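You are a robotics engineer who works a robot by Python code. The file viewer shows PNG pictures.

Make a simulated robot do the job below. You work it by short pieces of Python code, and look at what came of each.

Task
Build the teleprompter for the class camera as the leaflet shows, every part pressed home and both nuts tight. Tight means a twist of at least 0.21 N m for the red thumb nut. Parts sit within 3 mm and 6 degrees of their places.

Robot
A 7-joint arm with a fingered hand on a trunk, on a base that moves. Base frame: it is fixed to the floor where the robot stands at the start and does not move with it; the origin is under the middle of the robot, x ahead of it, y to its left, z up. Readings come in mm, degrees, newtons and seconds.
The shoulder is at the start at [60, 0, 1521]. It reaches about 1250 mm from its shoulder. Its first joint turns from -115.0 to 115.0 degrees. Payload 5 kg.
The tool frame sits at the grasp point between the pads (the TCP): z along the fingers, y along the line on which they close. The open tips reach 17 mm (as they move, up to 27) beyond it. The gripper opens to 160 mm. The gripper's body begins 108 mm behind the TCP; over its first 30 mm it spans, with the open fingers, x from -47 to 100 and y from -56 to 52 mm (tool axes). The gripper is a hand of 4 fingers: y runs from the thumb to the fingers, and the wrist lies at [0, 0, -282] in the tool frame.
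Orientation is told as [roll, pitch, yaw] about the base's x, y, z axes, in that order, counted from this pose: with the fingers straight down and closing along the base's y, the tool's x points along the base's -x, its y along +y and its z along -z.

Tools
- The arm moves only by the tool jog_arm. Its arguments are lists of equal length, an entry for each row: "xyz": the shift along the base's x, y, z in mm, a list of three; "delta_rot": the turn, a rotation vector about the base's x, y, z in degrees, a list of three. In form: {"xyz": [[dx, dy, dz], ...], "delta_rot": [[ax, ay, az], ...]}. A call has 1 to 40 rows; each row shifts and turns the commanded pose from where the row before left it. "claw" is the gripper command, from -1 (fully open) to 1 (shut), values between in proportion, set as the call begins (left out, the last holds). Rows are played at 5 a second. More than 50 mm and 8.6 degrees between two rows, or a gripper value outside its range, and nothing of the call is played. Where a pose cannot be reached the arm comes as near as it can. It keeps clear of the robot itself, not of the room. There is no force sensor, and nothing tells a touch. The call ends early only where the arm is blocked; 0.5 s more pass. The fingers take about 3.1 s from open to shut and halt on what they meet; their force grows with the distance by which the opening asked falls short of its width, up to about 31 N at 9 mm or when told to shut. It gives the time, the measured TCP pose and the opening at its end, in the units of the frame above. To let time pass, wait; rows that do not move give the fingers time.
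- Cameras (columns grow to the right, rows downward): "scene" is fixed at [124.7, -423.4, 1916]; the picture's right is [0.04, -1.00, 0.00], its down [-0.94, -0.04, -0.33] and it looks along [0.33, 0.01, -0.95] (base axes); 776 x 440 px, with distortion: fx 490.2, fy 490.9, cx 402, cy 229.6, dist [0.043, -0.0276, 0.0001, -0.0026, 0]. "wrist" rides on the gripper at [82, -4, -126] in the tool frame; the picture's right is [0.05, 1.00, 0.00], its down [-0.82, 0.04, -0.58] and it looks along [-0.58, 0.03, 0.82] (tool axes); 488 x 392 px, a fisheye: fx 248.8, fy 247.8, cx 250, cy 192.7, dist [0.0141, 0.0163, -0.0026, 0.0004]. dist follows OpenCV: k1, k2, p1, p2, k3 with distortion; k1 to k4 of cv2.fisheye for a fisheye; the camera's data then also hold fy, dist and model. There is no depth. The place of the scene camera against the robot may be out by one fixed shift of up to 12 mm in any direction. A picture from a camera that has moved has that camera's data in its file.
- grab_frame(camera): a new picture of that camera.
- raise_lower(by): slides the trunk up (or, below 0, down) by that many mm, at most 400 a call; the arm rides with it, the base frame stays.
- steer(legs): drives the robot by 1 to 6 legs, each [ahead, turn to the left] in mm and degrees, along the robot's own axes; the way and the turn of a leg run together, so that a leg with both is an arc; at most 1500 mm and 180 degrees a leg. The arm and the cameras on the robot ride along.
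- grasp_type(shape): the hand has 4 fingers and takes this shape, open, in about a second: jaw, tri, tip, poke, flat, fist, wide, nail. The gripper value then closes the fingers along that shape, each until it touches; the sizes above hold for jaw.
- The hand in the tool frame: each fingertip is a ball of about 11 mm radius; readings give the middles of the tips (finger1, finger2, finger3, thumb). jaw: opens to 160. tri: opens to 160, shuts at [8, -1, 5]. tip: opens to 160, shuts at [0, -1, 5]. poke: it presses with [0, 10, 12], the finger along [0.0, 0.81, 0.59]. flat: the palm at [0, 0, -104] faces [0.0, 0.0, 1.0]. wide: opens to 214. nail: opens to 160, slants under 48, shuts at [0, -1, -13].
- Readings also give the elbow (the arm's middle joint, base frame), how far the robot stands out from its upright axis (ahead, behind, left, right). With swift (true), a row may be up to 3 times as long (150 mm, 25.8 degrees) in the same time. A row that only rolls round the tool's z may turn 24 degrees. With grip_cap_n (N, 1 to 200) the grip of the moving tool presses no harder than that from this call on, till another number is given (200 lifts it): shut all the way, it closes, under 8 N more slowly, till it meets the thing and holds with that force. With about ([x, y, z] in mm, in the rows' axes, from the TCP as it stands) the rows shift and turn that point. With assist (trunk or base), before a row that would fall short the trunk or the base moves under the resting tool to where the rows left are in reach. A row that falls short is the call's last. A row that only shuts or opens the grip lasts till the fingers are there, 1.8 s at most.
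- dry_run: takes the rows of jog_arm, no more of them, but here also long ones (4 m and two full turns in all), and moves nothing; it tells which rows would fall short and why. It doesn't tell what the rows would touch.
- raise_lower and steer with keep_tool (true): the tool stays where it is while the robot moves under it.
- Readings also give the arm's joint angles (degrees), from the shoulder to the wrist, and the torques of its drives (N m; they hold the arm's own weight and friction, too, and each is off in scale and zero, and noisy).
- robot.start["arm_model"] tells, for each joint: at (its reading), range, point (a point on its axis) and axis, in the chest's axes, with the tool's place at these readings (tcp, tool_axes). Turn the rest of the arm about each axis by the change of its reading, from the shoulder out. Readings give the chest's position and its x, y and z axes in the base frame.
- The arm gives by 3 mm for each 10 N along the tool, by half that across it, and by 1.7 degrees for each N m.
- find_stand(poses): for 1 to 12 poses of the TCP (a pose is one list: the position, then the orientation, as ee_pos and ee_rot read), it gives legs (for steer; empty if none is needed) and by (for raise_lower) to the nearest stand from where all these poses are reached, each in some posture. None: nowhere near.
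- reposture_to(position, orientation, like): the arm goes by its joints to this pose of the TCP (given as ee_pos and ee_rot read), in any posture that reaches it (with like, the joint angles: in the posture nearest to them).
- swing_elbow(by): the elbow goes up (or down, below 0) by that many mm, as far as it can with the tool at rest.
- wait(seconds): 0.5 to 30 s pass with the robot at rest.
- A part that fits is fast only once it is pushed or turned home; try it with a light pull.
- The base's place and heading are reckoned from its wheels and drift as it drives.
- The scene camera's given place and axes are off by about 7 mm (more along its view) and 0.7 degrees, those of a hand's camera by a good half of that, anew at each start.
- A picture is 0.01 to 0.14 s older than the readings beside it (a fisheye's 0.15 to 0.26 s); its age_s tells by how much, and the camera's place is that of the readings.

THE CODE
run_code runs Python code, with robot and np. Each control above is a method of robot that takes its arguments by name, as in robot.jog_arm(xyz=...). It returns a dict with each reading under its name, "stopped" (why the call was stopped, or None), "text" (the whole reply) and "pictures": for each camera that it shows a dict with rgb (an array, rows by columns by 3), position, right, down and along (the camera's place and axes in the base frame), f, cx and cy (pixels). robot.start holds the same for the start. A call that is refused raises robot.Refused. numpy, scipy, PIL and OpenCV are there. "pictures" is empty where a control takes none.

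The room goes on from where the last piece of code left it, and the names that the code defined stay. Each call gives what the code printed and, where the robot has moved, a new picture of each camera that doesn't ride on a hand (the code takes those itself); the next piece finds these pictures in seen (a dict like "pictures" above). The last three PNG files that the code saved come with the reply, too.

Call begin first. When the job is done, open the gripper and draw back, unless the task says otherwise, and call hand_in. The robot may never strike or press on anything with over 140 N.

Request:
begin()

```text
The code runs in /workdir/runs/start0.
time: 0.0
ee_pos: [140.0, -707.8, 1112.8]
ee_rot: [0.0, 0.1, -0.1]
finger_gap: 160.2
shape: jaw
fingertips: [[30.6, 90.7, 6.6], [-0.3, 90.1, 6.9], [-30.5, 90.2, 7.8], [0.1, -91.9, 3.9]]
joint angles: [105.8, 61.2, 32.2, 93.2, -46.7, 39.9, -139.9]
joint torques: [-0.02, -45.67, 7.0, -11.84, 0.22, -0.01, -0.06]
elbow: [-38.9, -447.9, 1728.9]
trunk travel left (down, up): [-876.0, 114.0]
robot x, y, heading: [-1.1, -0.9, 0.2]
stands out: [310.0, 310.0, 350.0, 816.0]
chest position: [-0.6, -0.0, 1520.9]
chest axes: [[1.0, 0.0, 0.0], [0.0, 1.0, 0.0003], [0.0, -0.0003, 1.0]]
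at 0 s; pictures: scene
```

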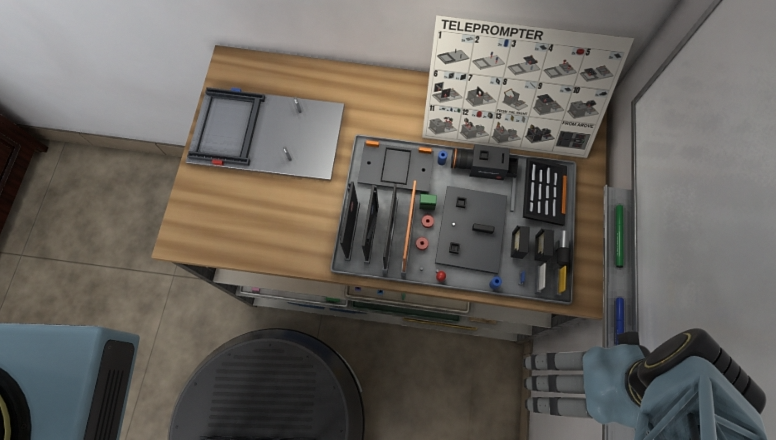

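```python
from PIL import Image
import json
print(robot.start.keys())
for k,v in robot.start.items():
    if k not in('pictures','text'): print(k,v)
p=robot.start['pictures']['scene']
print({k:v for k,v in p.items() if k!='rgb'})
im=Image.fromarray(p['rgb'])
im.crop((410,0,650,170)).resize((1440,1020),Image.LANCZOS).save('a.png')
im.crop((320,120,600,320)).resize((1400,1000),Image.LANCZOS).save('b.png')
w=robot.grab_frame(camera='wrist')
print(w.keys())
pw=w['pictures']['wrist']
print({k:v for k,v in pw.items() if k!='rgb'})
Image.fromarray(pw['rgb']).resize((976,784),Image.LANCZOS).save('c.png')
```

```text
dict_keys(['stopped', 'text', 'time', 'ee_pos', 'ee_rot', 'finger_gap', 'shape', 'fingertips', 'joint angles', 'joint torques', 'elbow', 'trunk travel left (down, up)', 'robot x, y, heading', 'stands out', 'chest position', 'chest axes', 'pictures', 'arm_model'])
stopped None
time 0.0
ee_pos [140.0, -707.8, 1112.8]
ee_rot [0.0, 0.1, -0.1]
finger_gap 160.2
shape jaw
fingertips [[30.6, 90.7, 6.6], [-0.3, 90.1, 6.9], [-30.5, 90.2, 7.8], [0.1, -91.9, 3.9]]
joint angles [105.8, 61.2, 32.2, 93.2, -46.7, 39.9, -139.9]
joint torques [-0.02, -45.67, 7.0, -11.84, 0.22, -0.01, -0.06]
elbow [-38.9, -447.9, 1728.9]
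trunk travel left (down, up) [-876.0, 114.0]
robot x, y, heading [-1.1, -0.9, 0.2]
stands out [310.0, 310.0, 350.0, 816.0]
chest position [-0.6, -0.0, 1520.9]
chest axes [[1.0, 0.0, 0.0], [0.0, 1.0, 0.0003], [0.0, -0.0003, 1.0]]
arm_model {'at': [105.84, 61.17, 32.18, 93.16, -46.66, 39.93, -139.88], 'range': [[-112.0, 112.0], [-18.0, 155.0], [-147.0, 147.0], [2.0, 147.0], [-164.0, 164.0], [-115.0, 115.0], [-172.0, 172.0]], 'point': [[60.0, 0.4, -99.9], [60.0, 0.4, 0.1], [24.2, -125.8, 72.3], [-42.1, -443.5, 208.9], [9.6, -553.5, 114.9], [139.1, -707.4, -125.4], [139.1, -707.4, -195.4]], 'axis': [[0.0, -0.0003, -1.0], [0.962, -0.273, 0.0001], [-0.2392, -0.8426, 0.4824], [0.8843, 0.0161, 0.4666], [0.4135, -0.491, -0.7668], [0.7646, 0.6445, -0.0004], [-0.0002, -0.0003, -1.0]], 'slides': [False, False, False, False, False, False, False], 'tcp': [139.1, -707.5, -407.1], 'tool_axes': [[-1.0, -0.0001, 0.0002], [-0.0001, 1.0, -0.0003], [-0.0002, -0.0003, -1.0]]}
{'position': array([ 124.7, -423.4, 1916. ]), 'right': array([ 0.0372, -0.9993,  0.    ]), 'down': array([-0.9446, -0.0352, -0.3263]), 'along': array([ 0.3261,  0.0121, -0.9453]), 'f': 490.2, 'cx': 402.0, 'cy': 229.6, 'fy': 490.9, 'dist': array([ 0.043 , -0.0276,  0.0001, -0.0026,  0.    ]), 'model': 'radial', 'age_s': 0.067}
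dict_keys(['stopped', 'text', 'taken', 'pictures'])
{'position': array([  57.7, -711. , 1239.3]), 'right': array([-5.260e-02,  9.987e-01, -2.000e-04]), 'down': array([0.8159, 0.0431, 0.5765]), 'along': array([ 0.5757,  0.0301, -0.8171]), 'f': 248.8, 'cx': 250.0, 'cy': 192.7, 'fy': 247.8, 'dist': array([ 0.0141,  0.0163, -0.0026,  0.0004]), 'model': 'fisheye', 'age_s': 0.195}
at 0 s; pictures: a.png, b.png, c.png
```

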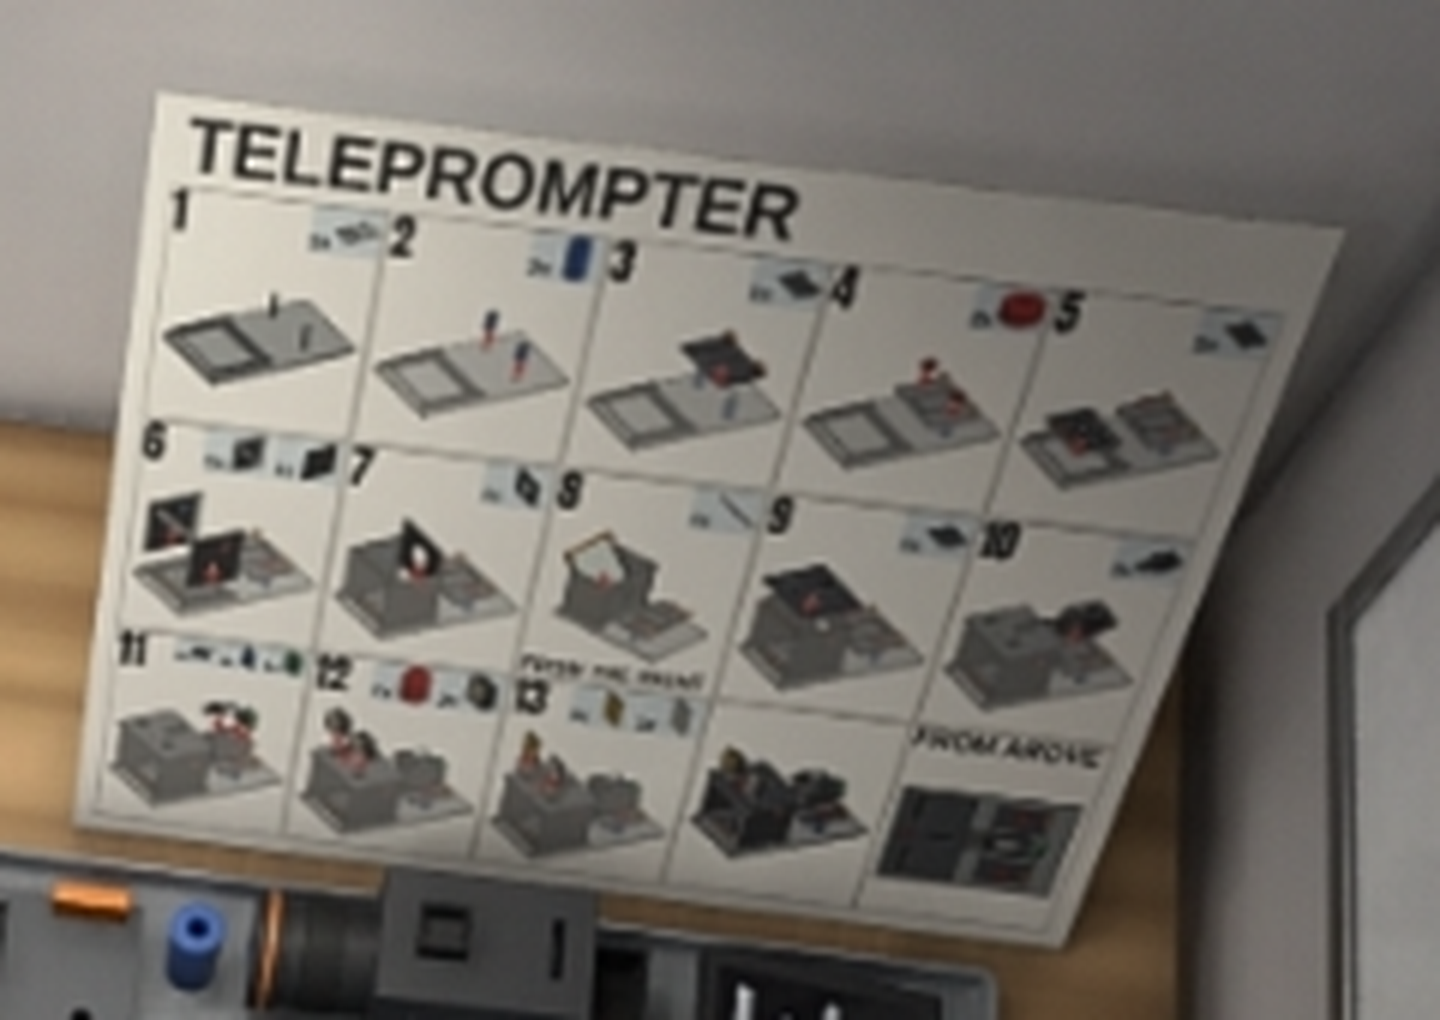

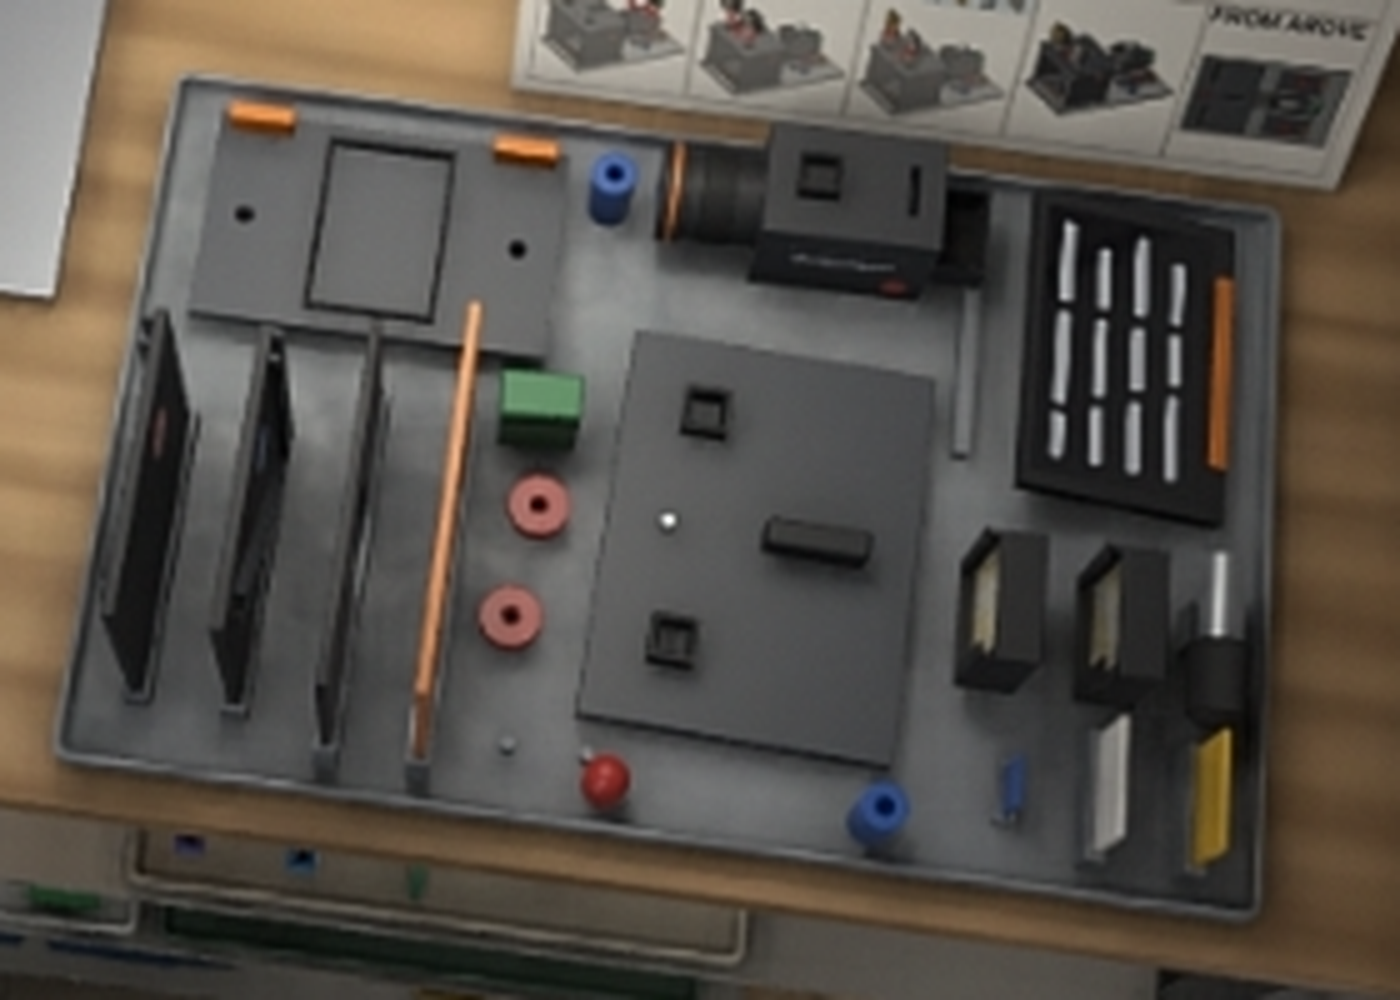

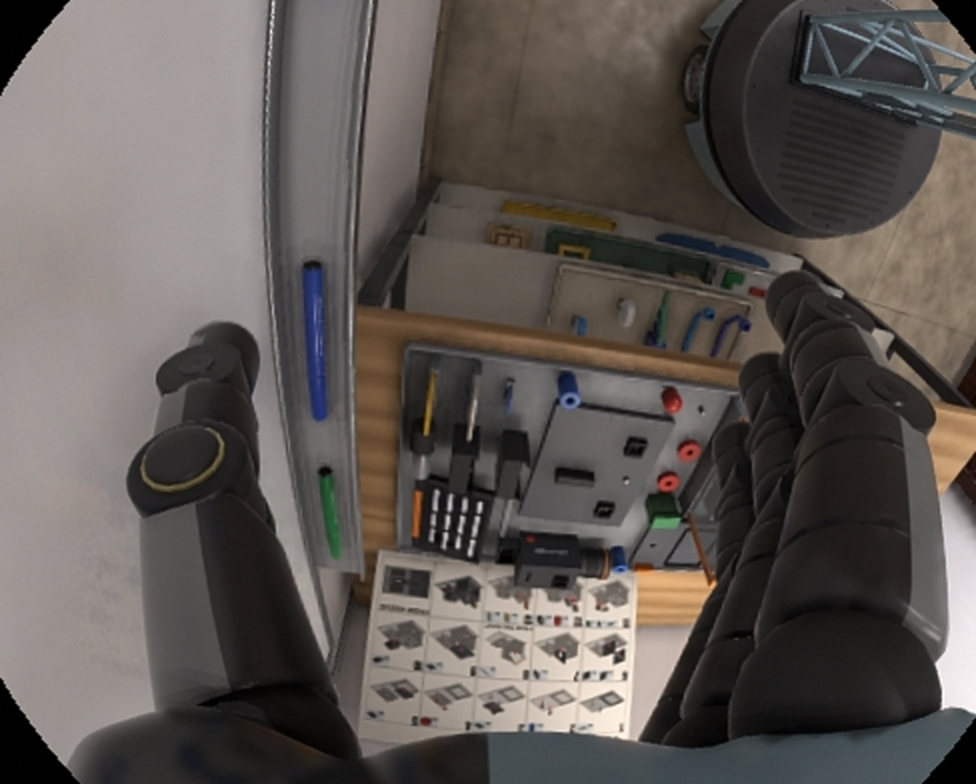

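```python
import cv2, time
from scipy.spatial.transform import Rotation as Rot
from PIL import ImageDraw
np.set_printoptions(precision=1,suppress=True,linewidth=150)
def camR(p): return np.stack([p['right'],p['down'],p['along']],1)
def ray(p,uv):
    K=np.array([[p['f'],0,p['cx']],[0,p['fy'],p['cy']],[0,0,1.]])
    uv=np.array(uv,float).reshape(-1,1,2)
    if p['model']=='fisheye':
        xd=(uv[:,0,0]-p['cx'])/p['f']; yd=(uv[:,0,1]-p['cy'])/p['fy']
        td=np.hypot(xd,yd); t=td.copy(); k=p['dist']
        for _ in range(15):
            t=td/(1+k[0]*t**2+k[1]*t**4+k[2]*t**6+k[3]*t**8)
        s=np.sin(t)/np.maximum(td,1e-9)
        d=np.stack([xd*s,yd*s,np.cos(t)],1)
    else:
        n=cv2.undistortPoints(uv,K,np.array(p['dist'],float))[:,0]
        d=np.c_[n,np.ones(len(n))]; d/=np.linalg.norm(d,axis=1)[:,None]
    d=d@camR(p).T
    return d[0] if len(d)==1 else d
def proj(p,X):
    X=np.array(X,float); one=X.ndim==1; X=X.reshape(-1,3)
    c=(X-p['position'])@camR(p)
    k=p['dist']
    if p['model']=='fisheye':
        r=np.hypot(c[:,0],c[:,1]); t=np.arctan2(r,c[:,2])
        td=t*(1+k[0]*t**2+k[1]*t**4+k[2]*t**6+k[3]*t**8)
        u=p['cx']+p['f']*td*c[:,0]/np.maximum(r,1e-9); v=p['cy']+p['fy']*td*c[:,1]/np.maximum(r,1e-9)
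    else:
        x=c[:,0]/c[:,2]; y=c[:,1]/c[:,2]; r2=x*x+y*y
        f=1+k[0]*r2+k[1]*r2**2+k[4]*r2**3
        xd=x*f+2*k[2]*x*y+k[3]*(r2+2*x*x); yd=y*f+k[2]*(r2+2*y*y)+2*k[3]*x*y
        u=p['cx']+p['f']*xd; v=p['cy']+p['fy']*yd
    o=np.stack([u,v],1)
    return o[0] if one else o
def onz(p,uv,z):
    d=ray(p,uv)
    if d.ndim==1: return p['position']+d*(z-p['position'][2])/d[2]
    return p['position']+d*((z-p['position'][2])/d[:,2])[:,None]
def tri(obs):
    A=np.zeros((3,3)); b=np.zeros(3)
    for p,uv in obs:
        d=ray(p,uv); M=np.eye(3)-np.outer(d,d); A+=M; b+=M@p['position']
    X=np.linalg.solve(A,b)
    return X,[np.round(proj(p,X)-np.array(uv),1) for p,uv in obs]
S0=robot.start['pictures']['scene']; W0=pw
print('blue1 top',tri([(S0,(320+885/5,120+803/5)),(W0,(570/2,398/2))]))
print('nut a',tri([(S0,(320+511/5,120+615/5)),(W0,(689/2,451/2))]))
print('nut b',tri([(S0,(320+539/5,120+504/5)),(W0,(668/2,482/2))]))
print('tray corner',tri([(S0,(320+1258/5,120+915/5)),(W0,(406/2,345/2))]))
print('leaflet corner',tri([(S0,(410+1060/6,945/6)),(W0,(379/2,551/2))]))
print('green pen',tri([(S0,(619,265)),(W0,(325/2,470/2))]))
print('blue pen',tri([(S0,(619,298)),(W0,(319/2,418/2))]))
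```

```text
blue1 top (array([ 384.6, -624.9,  805.5]), [array([-3.6,  2.8]), array([-3.8,  2.9])])
nut a (array([ 472.3, -451.9,  792.5]), [array([-2.9,  3. ]), array([-2.9,  2.6])])
nut b (array([ 530.9, -464.2,  790.9]), [array([-2.9,  2.6]), array([-2.7,  2.2])])
tray corner (array([ 354.2, -811.5,  751.2]), [array([-3.3,  1. ]), array([-3.1,  1.3])])
leaflet corner (array([ 736.6, -878.1,  766.2]), [array([-1.5,  0.2]), array([-1.1,  0.2])])
green pen (array([ 413.4, -873. ,  897.8]), [array([-1.6, -0. ]), array([-1.5,  0.2])])
blue pen (array([ 341.6, -864.5,  901.2]), [array([-1.3, -0.1]), array([-1.4,  0.1])])
at 0 s; pictures: none, as the robot has not moved
```

```python
for n,uv in dict(tFL=(152,258),tFR=(602,318),tBL=(216,45),plFL=(187,162),plFR=(332,179),plBR=(344,103),trFL=(331,271),trFR=(572,303),trBR=(576,163),trBL=(356,135),lfBL=(423,137),lfBR=(587,157)).items():
    print(n,onz(S0,uv,752))
print('base front', onz(S0,(275,328),300),onz(S0,(275,328),200),onz(S0,(275,328),400))
R0=np.diag([-1.,1,-1])
def RT(roll=0,pitch=0,yaw=0): return Rot.from_euler('xyz',[roll,pitch,yaw],degrees=True).as_matrix()@R0
def eul(R): return Rot.from_matrix(R@R0.T).as_euler('xyz',degrees=True)
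ST={'r':robot.start}
def upd(r):
    if 'ee_pos' in r: ST['r']=r
    return r
def cur():
    r=ST['r']; return np.array(r['ee_pos'],float),RT(*r['ee_rot'])
def show(r=None):
    r=r or ST['r']
    print('t',r['time'],'pos',r['ee_pos'],'rot',r['ee_rot'],'gap',r['finger_gap'],'stop',r['stopped'],'q',r['joint angles'])
print(robot.find_stand(poses=[[650,-790,800,0,0,-8],[400,-780,780,0,0,-8],[420,-330,850,0,0,-8],[680,0,850,0,0,-8],[680,-200,1000,0,0,-8],[680,50,950,-45,0,-8]]))
print(robot.dry_run(xyz=[[200,200,30]],delta_rot=[[0,0,0]]))
```

```text
tFL [430.7 196.2 752. ]
tFR [ 324.2 -887.6  752. ]
tBL [1061.7  140.6  752. ]
plFL [691.7 158.5 752. ]
plFR [ 658.3 -221.6  752. ]
plBR [ 887.3 -236.   752. ]
trFL [ 413.3 -239.7  752. ]
trFR [ 356.9 -820.1  752. ]
trBR [ 727.8 -858.5  752. ]
trBL [ 789.7 -275.3  752. ]
lfBL [ 790.6 -455.2  752. ]
lfBR [ 746.4 -888.7  752. ]
base front [329.8  -3.9 300. ] [342.5  22.  200. ] [317.1 -29.9 400. ]
{'stopped': None, 'text': 'legs: [[0.0, -90.0], [150.0, 0.0], [0.0, 90.0]]\nby: -300.0', 'legs': [[0.0, -90.0], [150.0, 0.0], [0.0, 90.0]], 'by': -300.0, 'pictures': {}}
{'stopped': None, 'text': 'every row is in reach\nfingertips at the last pose, as now bent (base frame): [[309.0, -418.0, 1137.0], [339.0, -418.0, 1137.0], [369.0, -418.0, 1137.0], [339.0, -600.0, 1140.0]]', 'every row is in reach': '', 'fingertips at the last pose, as now bent (base frame)': [[309.0, -418.0, 1137.0], [339.0, -418.0, 1137.0], [369.0, -418.0, 1137.0], [339.0, -600.0, 1140.0]], 'pictures': {}}
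at 0 s; pictures: scene
```

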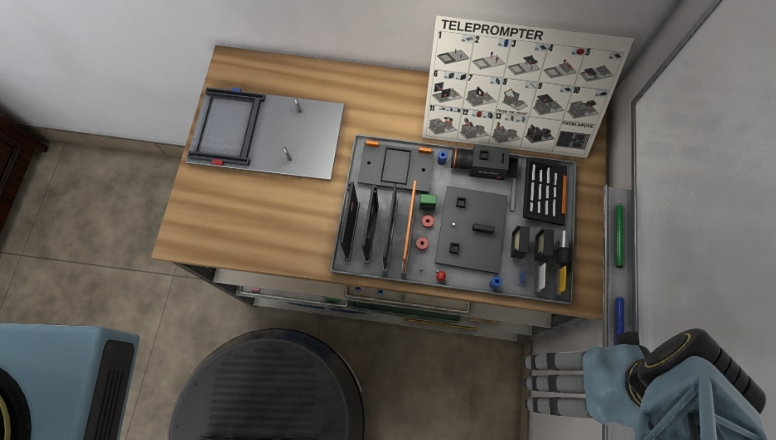

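```python
CMD={'p':None,'R':None}
def plan(p0,R0_,p1,R1,step=45,rstep=8):
    dp=np.array(p1,float)-p0; rv=Rot.from_matrix(R1@R0_.T).as_rotvec(degrees=True)
    n=int(max(1,np.ceil(np.linalg.norm(dp)/step),np.ceil(np.linalg.norm(rv)/rstep)))
    return [list(map(float,dp/n))]*n,[list(map(float,rv/n))]*n
def go(p=None,R=None,step=45,rstep=8,quiet=False,**kw):
    p0,Rc=cur()
    p=p0 if p is None else np.array(p,float); R=Rc if R is None else R
    xyz,dr=plan(p0,Rc,p,R,step,rstep)
    for i in range(0,len(xyz),40):
        r=upd(robot.jog_arm(xyz=xyz[i:i+40],delta_rot=dr[i:i+40],**kw))
        if r['stopped']: break
    if not quiet or r['stopped']: show(r)
    return r
r=go([380,-480,1160],RT(0,0,0))
print(r['text'])
print(r['pictures'].keys())
```

```text
t 2.1 pos [379.4, -477.6, 1162.3] rot [-0.2, 0.1, 0.0] gap 160.2 stop None q [76.8, 46.0, 25.2, 116.4, -43.1, 27.0, -108.8]
time: 2.1
ee_pos: [379.4, -477.6, 1162.3]
ee_rot: [-0.2, 0.1, 0.0]
finger_gap: 160.2
shape: jaw
fingertips: [[30.4, 89.5, 5.9], [0.2, 90.5, 5.1], [-29.7, 90.5, 6.1], [0.1, -91.9, 3.9]]
joint angles: [76.8, 46.0, 25.2, 116.4, -43.1, 27.0, -108.8]
joint torques: [0.78, -38.16, 4.59, -7.6, 0.26, 0.11, 0.11]
elbow: [167.7, -372.1, 1840.0]
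joints allow a turn about the tool's z of: [360.0, -80.0]
trunk travel left (down, up): [-876.0, 114.0]
robot x, y, heading: [-1.1, -0.9, 0.2]
stands out: [445.0, 310.0, 350.0, 587.0]
chest position: [-0.6, 0.1, 1521.4]
chest axes: [[1.0, -0.0002, 0.0], [0.0002, 1.0, 0.0002], [0.0, -0.0002, 1.0]]
dict_keys([])
at 2 s; pictures: scene
```

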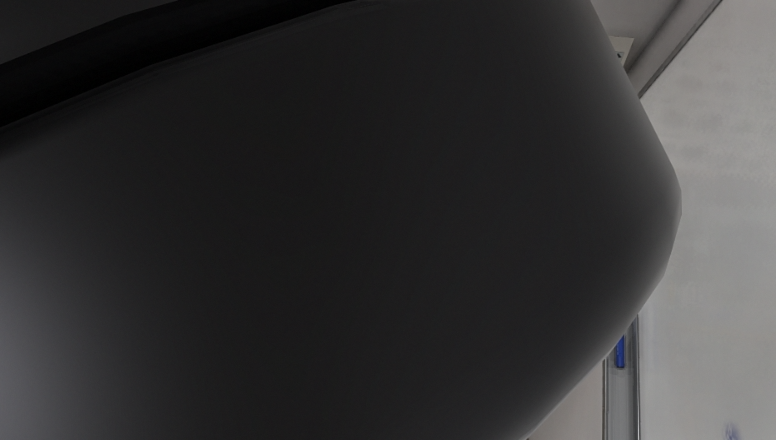

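```python
r=upd(robot.raise_lower(by=-250,keep_tool=True)); show(r); print(r['elbow'],r['chest position'])
```

```text
t 6.2 pos [378.9, -477.8, 1162.7] rot [0.0, 0.0, 0.0] gap 160.2 stop None q [92.9, 25.9, 45.2, 113.4, -23.8, 50.2, -125.0]
[80.8, -245.7, 1706.2] [0.3, 0.2, 1272.2]
at 6 s; pictures: scene
```

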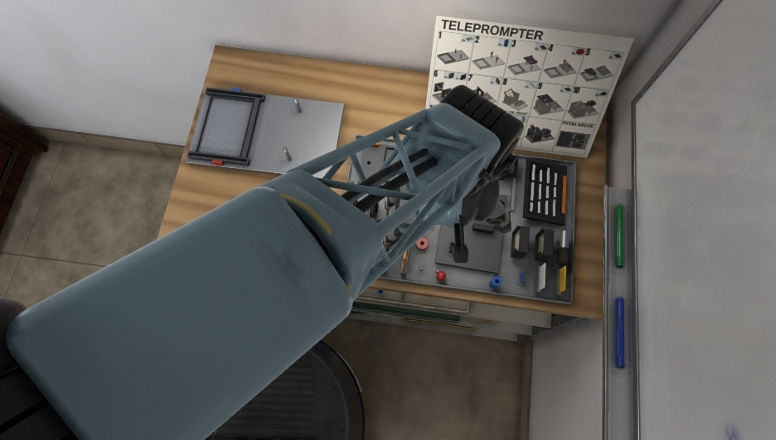

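```python
r=upd(robot.steer(legs=[[0,-90],[230,0],[0,84]],keep_tool=True)); print(r['text'])
```

```text
time: 22.7
ee_pos: [375.6, -482.0, 1160.6]
ee_rot: [-0.1, 0.1, -0.4]
finger_gap: 160.2
shape: jaw
fingertips: [[30.4, 89.5, 5.9], [0.2, 90.5, 5.1], [-29.7, 90.5, 6.1], [0.1, -91.9, 3.9]]
joint angles: [8.1, 33.5, 65.7, 116.1, -37.8, 55.3, -102.7]
joint torques: [-0.99, -26.87, 8.54, -15.25, 0.17, -0.14, 0.06]
elbow: [-7.1, -363.0, 1679.1]
trunk travel left (down, up): [-627.0, 363.0]
robot x, y, heading: [-1.2, -10.0, -90.5]
stands out: [574.0, 310.0, 440.0, 350.0]
chest position: [-0.2, -14.5, 1271.1]
chest axes: [[-0.0079, -1.0, 0.0003], [1.0, -0.0079, 0.0], [0.0, 0.0003, 1.0]]
stopped in leg 2: the robot was blocked; the commanded pose is now the measured one
at 23 s; pictures: scene
```

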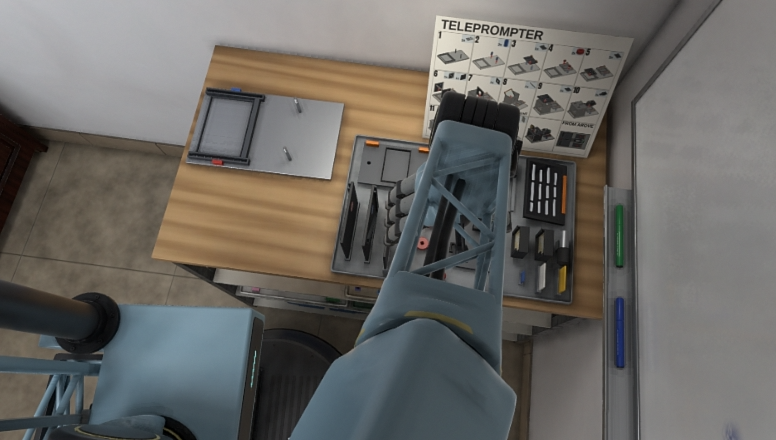

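```python
def grab(cam='wrist'): return robot.grab_frame(camera=cam)['pictures'][cam]
def save(p,name,s=2,box=None,gamma=1.0):
    a=p['rgb'] if isinstance(p,dict) else p
    if gamma!=1: a=(255*(a/255.)**gamma).astype(np.uint8)
    im=Image.fromarray(a)
    if box: im=im.crop(box)
    im.resize((int(im.width*s),int(im.height*s)),Image.BICUBIC).save(name)
w=grab(); save(w,'a.png',2.5,gamma=0.7)
save(S0,'b.png',3,(150,230,600,440),gamma=0.6)
save(W0,'c.png',4,(180,0,488,200),gamma=0.6)
```

```text
at 23 s; pictures: a.png, b.png, c.png
```

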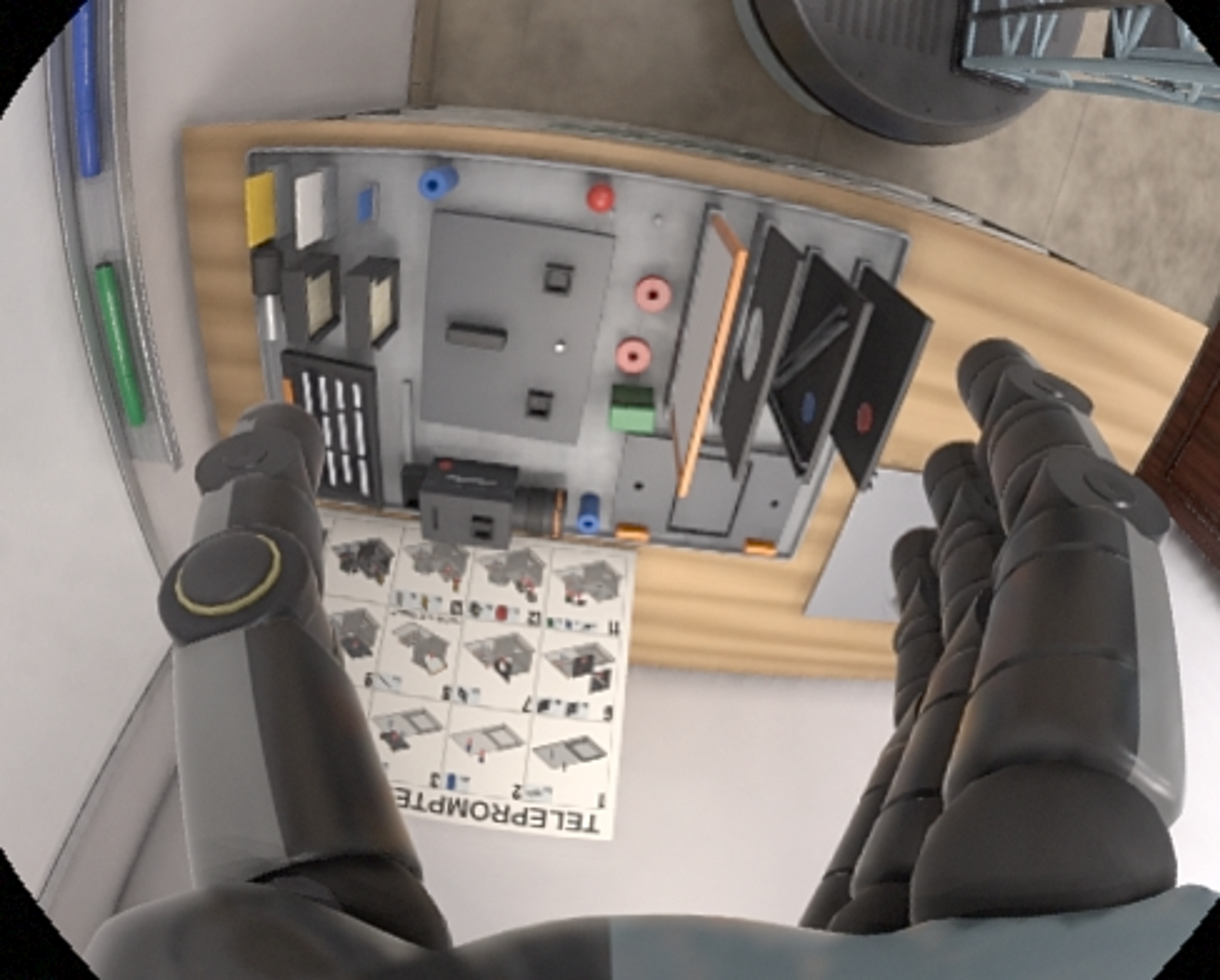

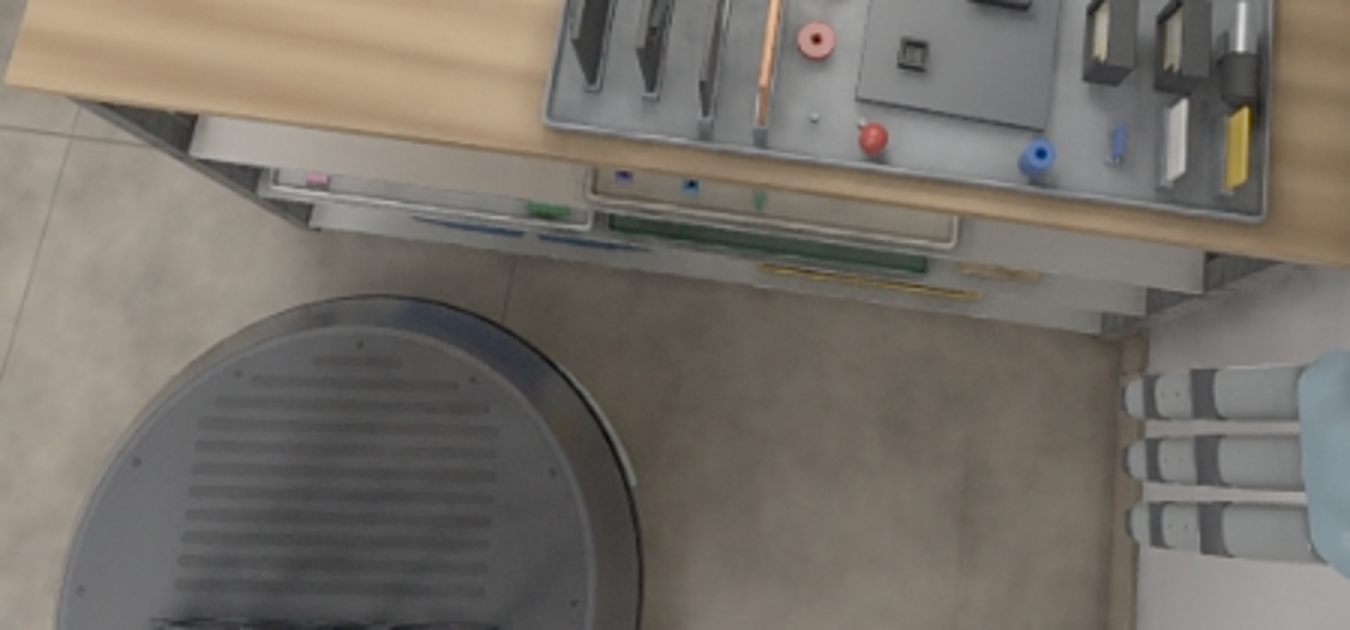

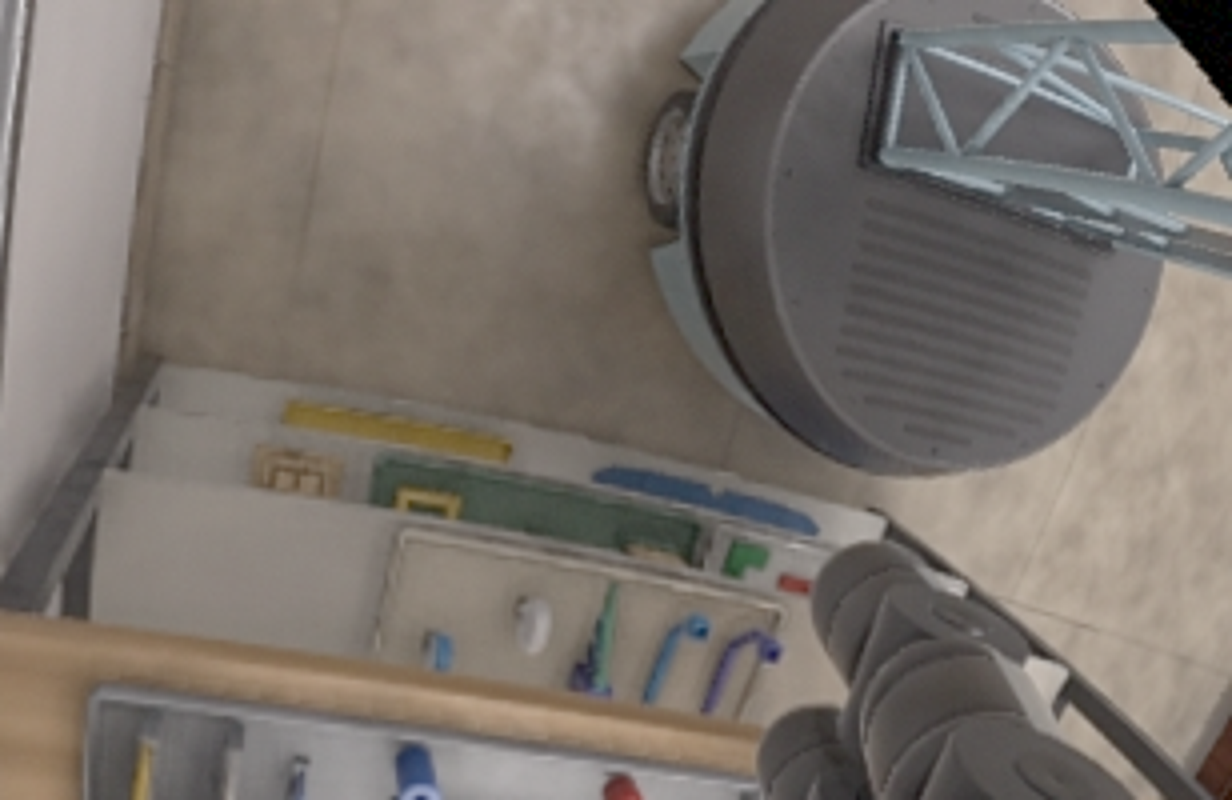

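```python
r=go([270,-520,1200],RT(0,45,0))
w=grab(); save(w,'a.png',2.5,gamma=0.7)
```

```text
t 23.3 pos [377.2, -486.8, 1160.4] rot [-0.3, 0.2, -0.5] gap 160.2 stop stopped in row 1: the arm was blocked; the commanded pose is now the measured one q [8.1, 33.4, 65.7, 116.2, -37.9, 55.2, -102.6]
at 23 s; pictures: scene, a.png
```

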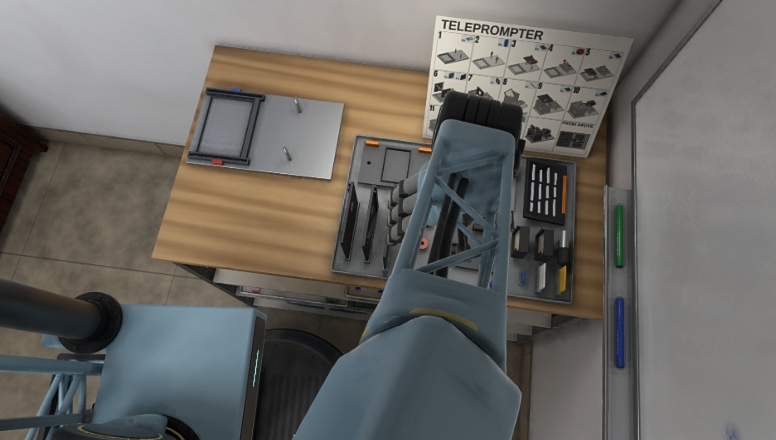

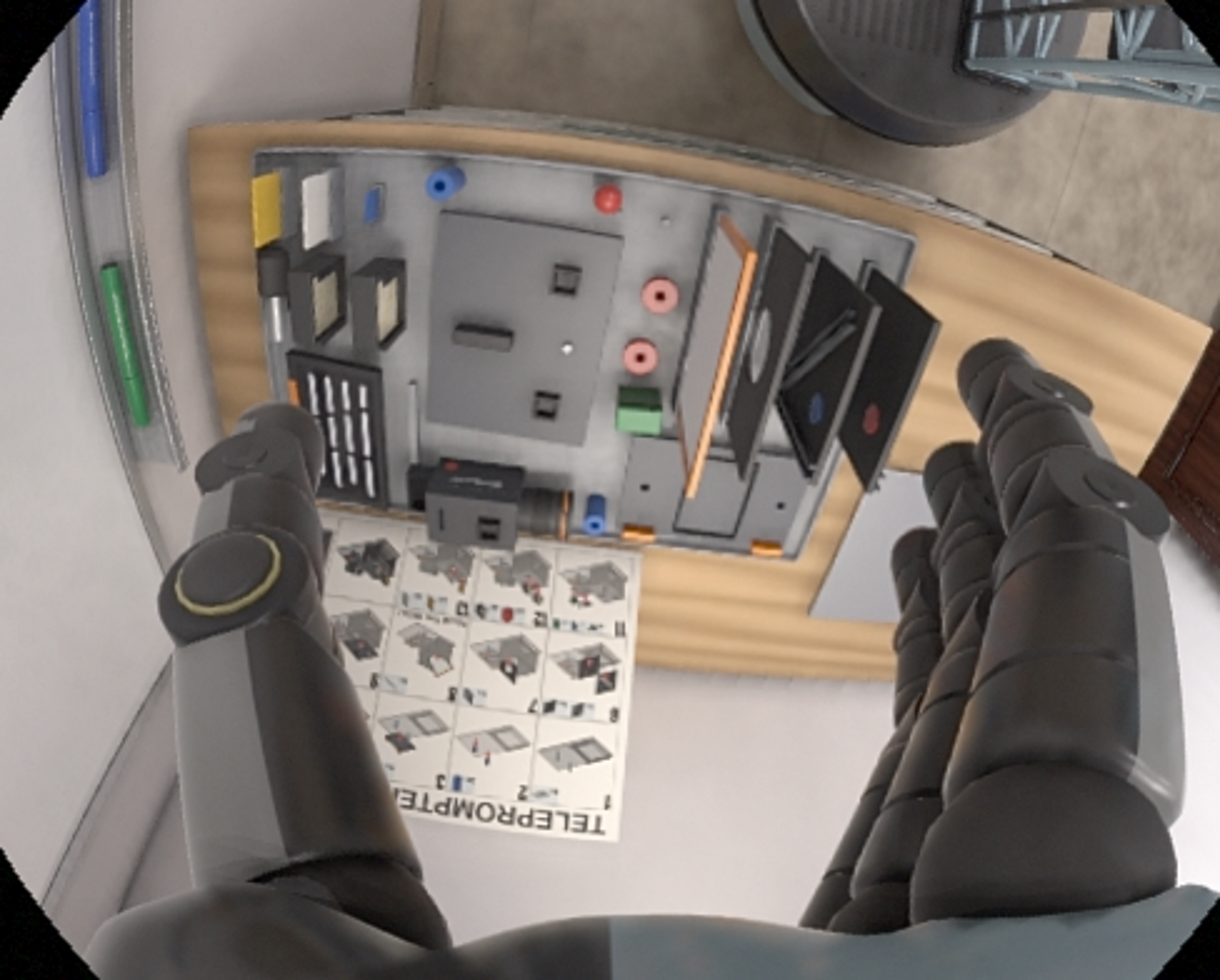

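```python
print(ST['r']['text'])
r=upd(robot.wait(seconds=1)); print(r['text'])
```

```text
time: 23.3
ee_pos: [377.2, -486.8, 1160.4]
ee_rot: [-0.3, 0.2, -0.5]
finger_gap: 160.2
shape: jaw
fingertips: [[30.4, 89.5, 5.9], [0.2, 90.5, 5.1], [-29.7, 90.5, 6.1], [0.1, -91.9, 3.9]]
joint angles: [8.1, 33.4, 65.7, 116.2, -37.9, 55.2, -102.6]
joint torques: [-0.37, -25.22, 8.2, -13.57, -0.04, -0.13, 0.13]
elbow: [-7.1, -372.1, 1677.4]
joints allow a turn about the tool's z of: [310.0, -90.0]
trunk travel left (down, up): [-626.0, 364.0]
robot x, y, heading: [1.0, -17.2, -90.4]
stands out: [573.0, 310.0, 441.0, 350.0]
chest position: [0.6, -16.2, 1272.1]
chest axes: [[-0.0076, -1.0, 0.0011], [1.0, -0.0076, -0.0006], [0.0006, 0.0011, 1.0]]
stopped in row 1: the arm was blocked; the commanded pose is now the measured one
time: 24.3
ee_pos: [377.2, -486.9, 1160.6]
ee_rot: [-0.3, 0.2, -0.5]
finger_gap: 160.2
shape: jaw
fingertips: [[30.4, 89.5, 5.9], [0.2, 90.5, 5.1], [-29.7, 90.5, 6.1], [0.1, -91.9, 3.9]]
joint angles: [8.1, 33.4, 65.7, 116.2, -37.9, 55.2, -102.6]
joint torques: [0.24, -25.88, 7.94, -13.47, 0.11, -0.19, 0.13]
elbow: [-7.1, -372.1, 1677.4]
trunk travel left (down, up): [-626.0, 364.0]
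robot x, y, heading: [1.0, -17.3, -90.4]
stands out: [573.0, 310.0, 441.0, 350.0]
chest position: [0.7, -16.2, 1272.1]
chest axes: [[-0.0076, -1.0, 0.0011], [1.0, -0.0076, -0.0007], [0.0007, 0.0011, 1.0]]
at 24 s; pictures: scene
```

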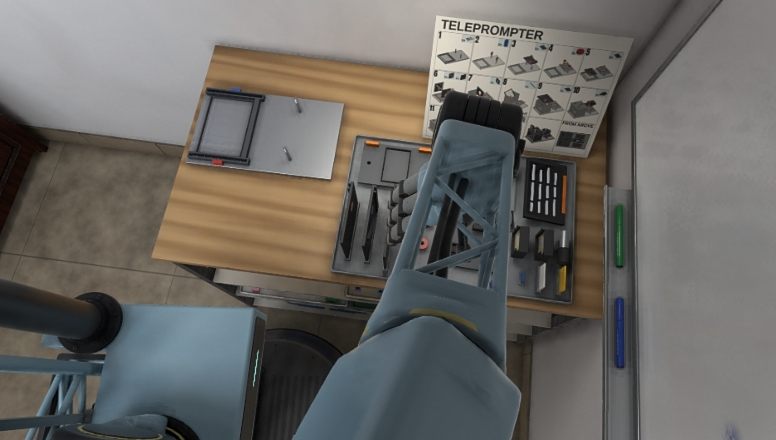

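```python
print(robot.dry_run(xyz=[[-100,-35,40]],delta_rot=[[0,45,0]])['text'])
r=go([377,-487,1180],RT(0,0,0))
if not r['stopped']:
    r=go([290,-520,1200],RT(0,45,0))
print(r['elbow'],r['joint torques'])
w=grab(); save(w,'a.png',2.5,gamma=0.7)
```

```text
every row is in reach
fingertips at the last pose, as now bent (base frame): [[251.0, -432.0, 1218.0], [272.0, -432.0, 1197.0], [294.0, -433.0, 1175.0], [273.0, -614.0, 1199.0]]
t 24.9 pos [377.6, -486.0, 1181.9] rot [0.2, -0.3, 0.1] gap 160.2 stop None q [10.0, 32.4, 67.8, 115.3, -35.8, 56.8, -104.8]
t 26.5 pos [290.2, -521.4, 1199.6] rot [-0.1, 45.0, -0.2] gap 160.2 stop None q [-13.3, 40.0, 48.6, 102.0, -45.5, 98.8, -101.0]
[109.6, -404.0, 1635.9] [-0.3, -33.29, 7.3, -13.89, 0.09, 0.95, -0.13]
at 26 s; pictures: scene, a.png
```

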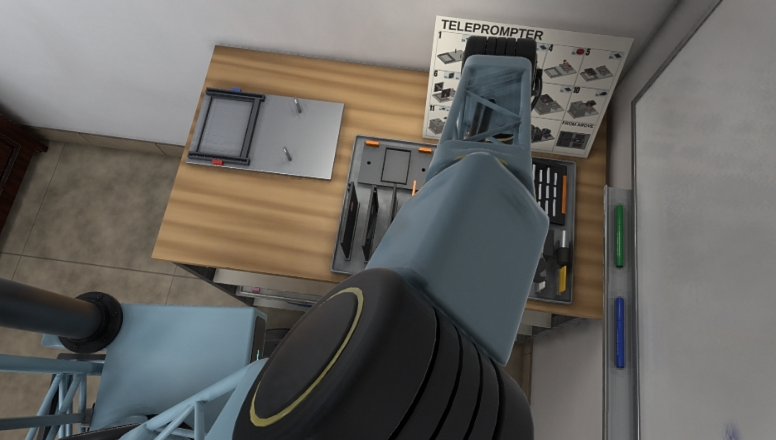

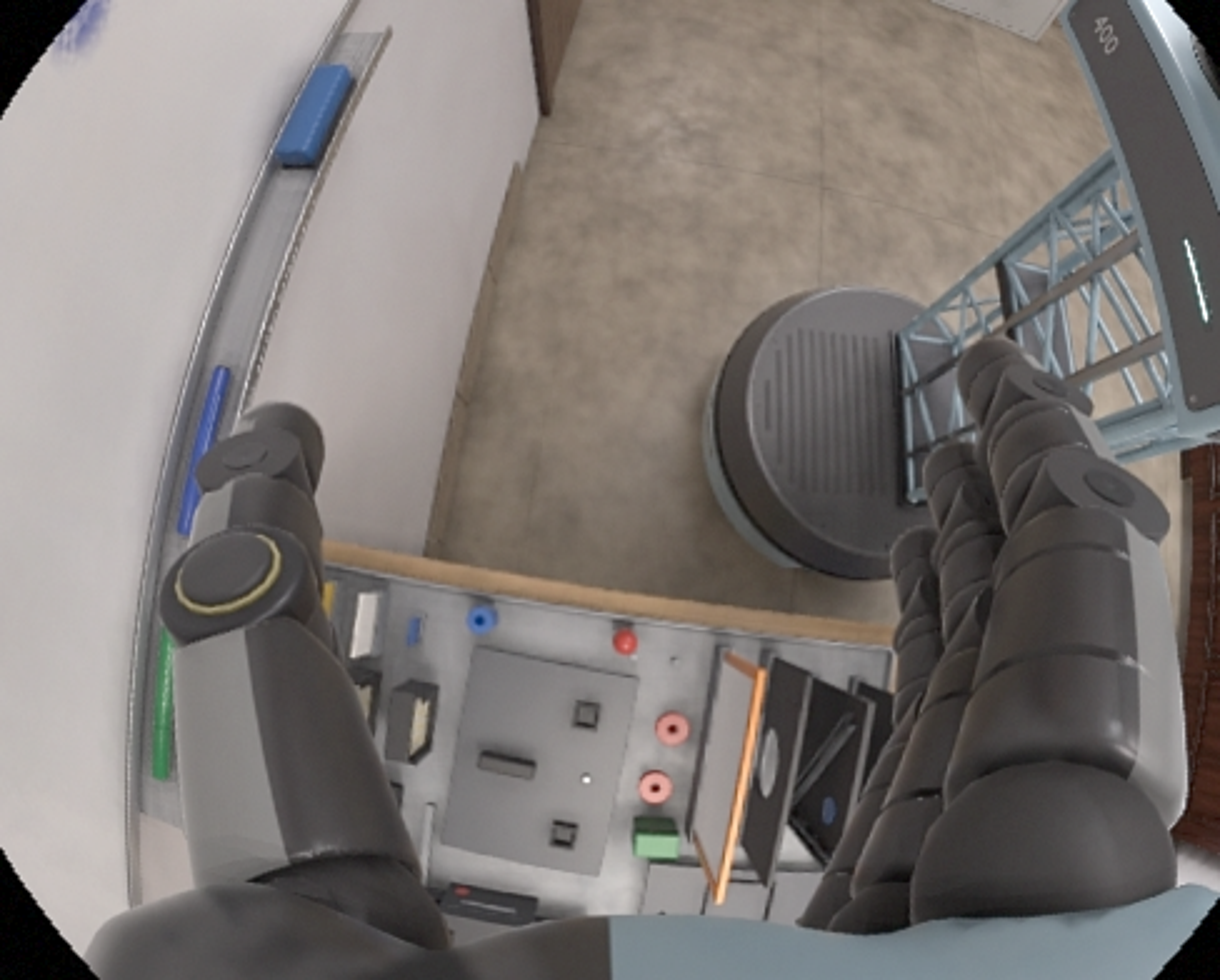

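```python
r=go([430,-340,1180],RT(0,0,0))
r=upd(robot.steer(legs=[[100,0]])); print(r['text'])
```

```text
t 28.1 pos [425.9, -338.6, 1177.4] rot [-0.6, 0.6, -0.1] gap 160.2 stop None q [-1.0, 26.1, 70.2, 122.9, -32.4, 52.7, -90.0]
time: 30.6
ee_pos: [427.2, -339.2, 1175.8]
ee_rot: [-0.2, 0.2, -0.1]
finger_gap: 160.2
shape: jaw
fingertips: [[30.4, 89.5, 5.9], [0.2, 90.5, 5.1], [-29.7, 90.5, 6.1], [0.1, -91.9, 3.9]]
joint angles: [-0.6, 26.4, 70.4, 122.9, -32.1, 52.5, -90.5]
joint torques: [0.41, -21.65, 6.31, -15.2, 0.16, -0.1, -0.19]
elbow: [42.9, -311.0, 1712.4]
trunk travel left (down, up): [-626.0, 364.0]
robot x, y, heading: [1.0, -17.7, -90.4]
stands out: [426.0, 310.0, 484.0, 350.0]
chest position: [0.6, -16.6, 1272.1]
chest axes: [[-0.0068, -1.0, 0.0011], [1.0, -0.0068, -0.0006], [0.0006, 0.0011, 1.0]]
stopped in leg 1: the robot was blocked; the commanded pose is now the measured one
at 31 s; pictures: scene
```

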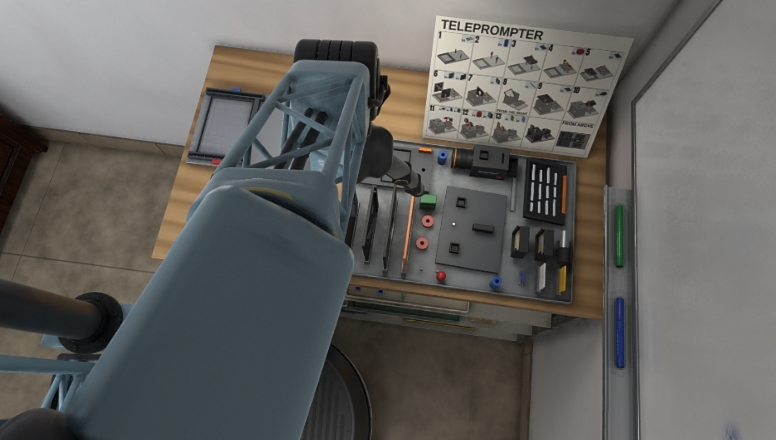

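```python
print(tri([(S0,(150+310/3,230+228/3)),(W0,(180+878/4,510/4))]))
print(tri([(S0,(150+1100/3,230+333/3)),(W0,(180+162/4,365/4))]))
for z in (0,50,100): print(onz(S0,[(150+310/3,230+228/3),(150+1100/3,230+333/3)],z))
print(onz(S0,(150+380/3,230+293/3),300),onz(S0,(150+380/3,230+293/3),250))
```

```text
(array([433.7, 171.5,   4.2]), [array([-1.7,  3.8]), array([-1.2,  2.3])])
(array([ 352.6, -864. ,  -91.8]), [array([-2.6,  2.6]), array([-2. ,  1.9])])
[[ 449.5  168.4    0. ]
 [ 352.4 -854.3    0. ]]
[[ 441.   153.    50. ]
 [ 346.4 -843.    50. ]]
[[ 432.5  137.5  100. ]
 [ 340.5 -831.8  100. ]]
[331.1  -9.2 300. ] [337.5   3.7 250. ]
at 31 s; pictures: none, as the robot has not moved
```

```python
r=go([400,-200,1050],RT(0,25,0))
w=grab(); save(w,'a.png',2.5,gamma=0.7); print(w['position'])
save(w,'b.png',5,(150,30,400,200),gamma=0.5)
```

```text
t 32.1 pos [399.1, -197.9, 1050.8] rot [0.0, 25.4, 0.1] gap 160.2 stop None q [-34.3, 41.3, 53.4, 123.2, -37.2, 64.6, -66.4]
[ 377.7 -201.  1198.9]
at 32 s; pictures: scene, a.png, b.png
```

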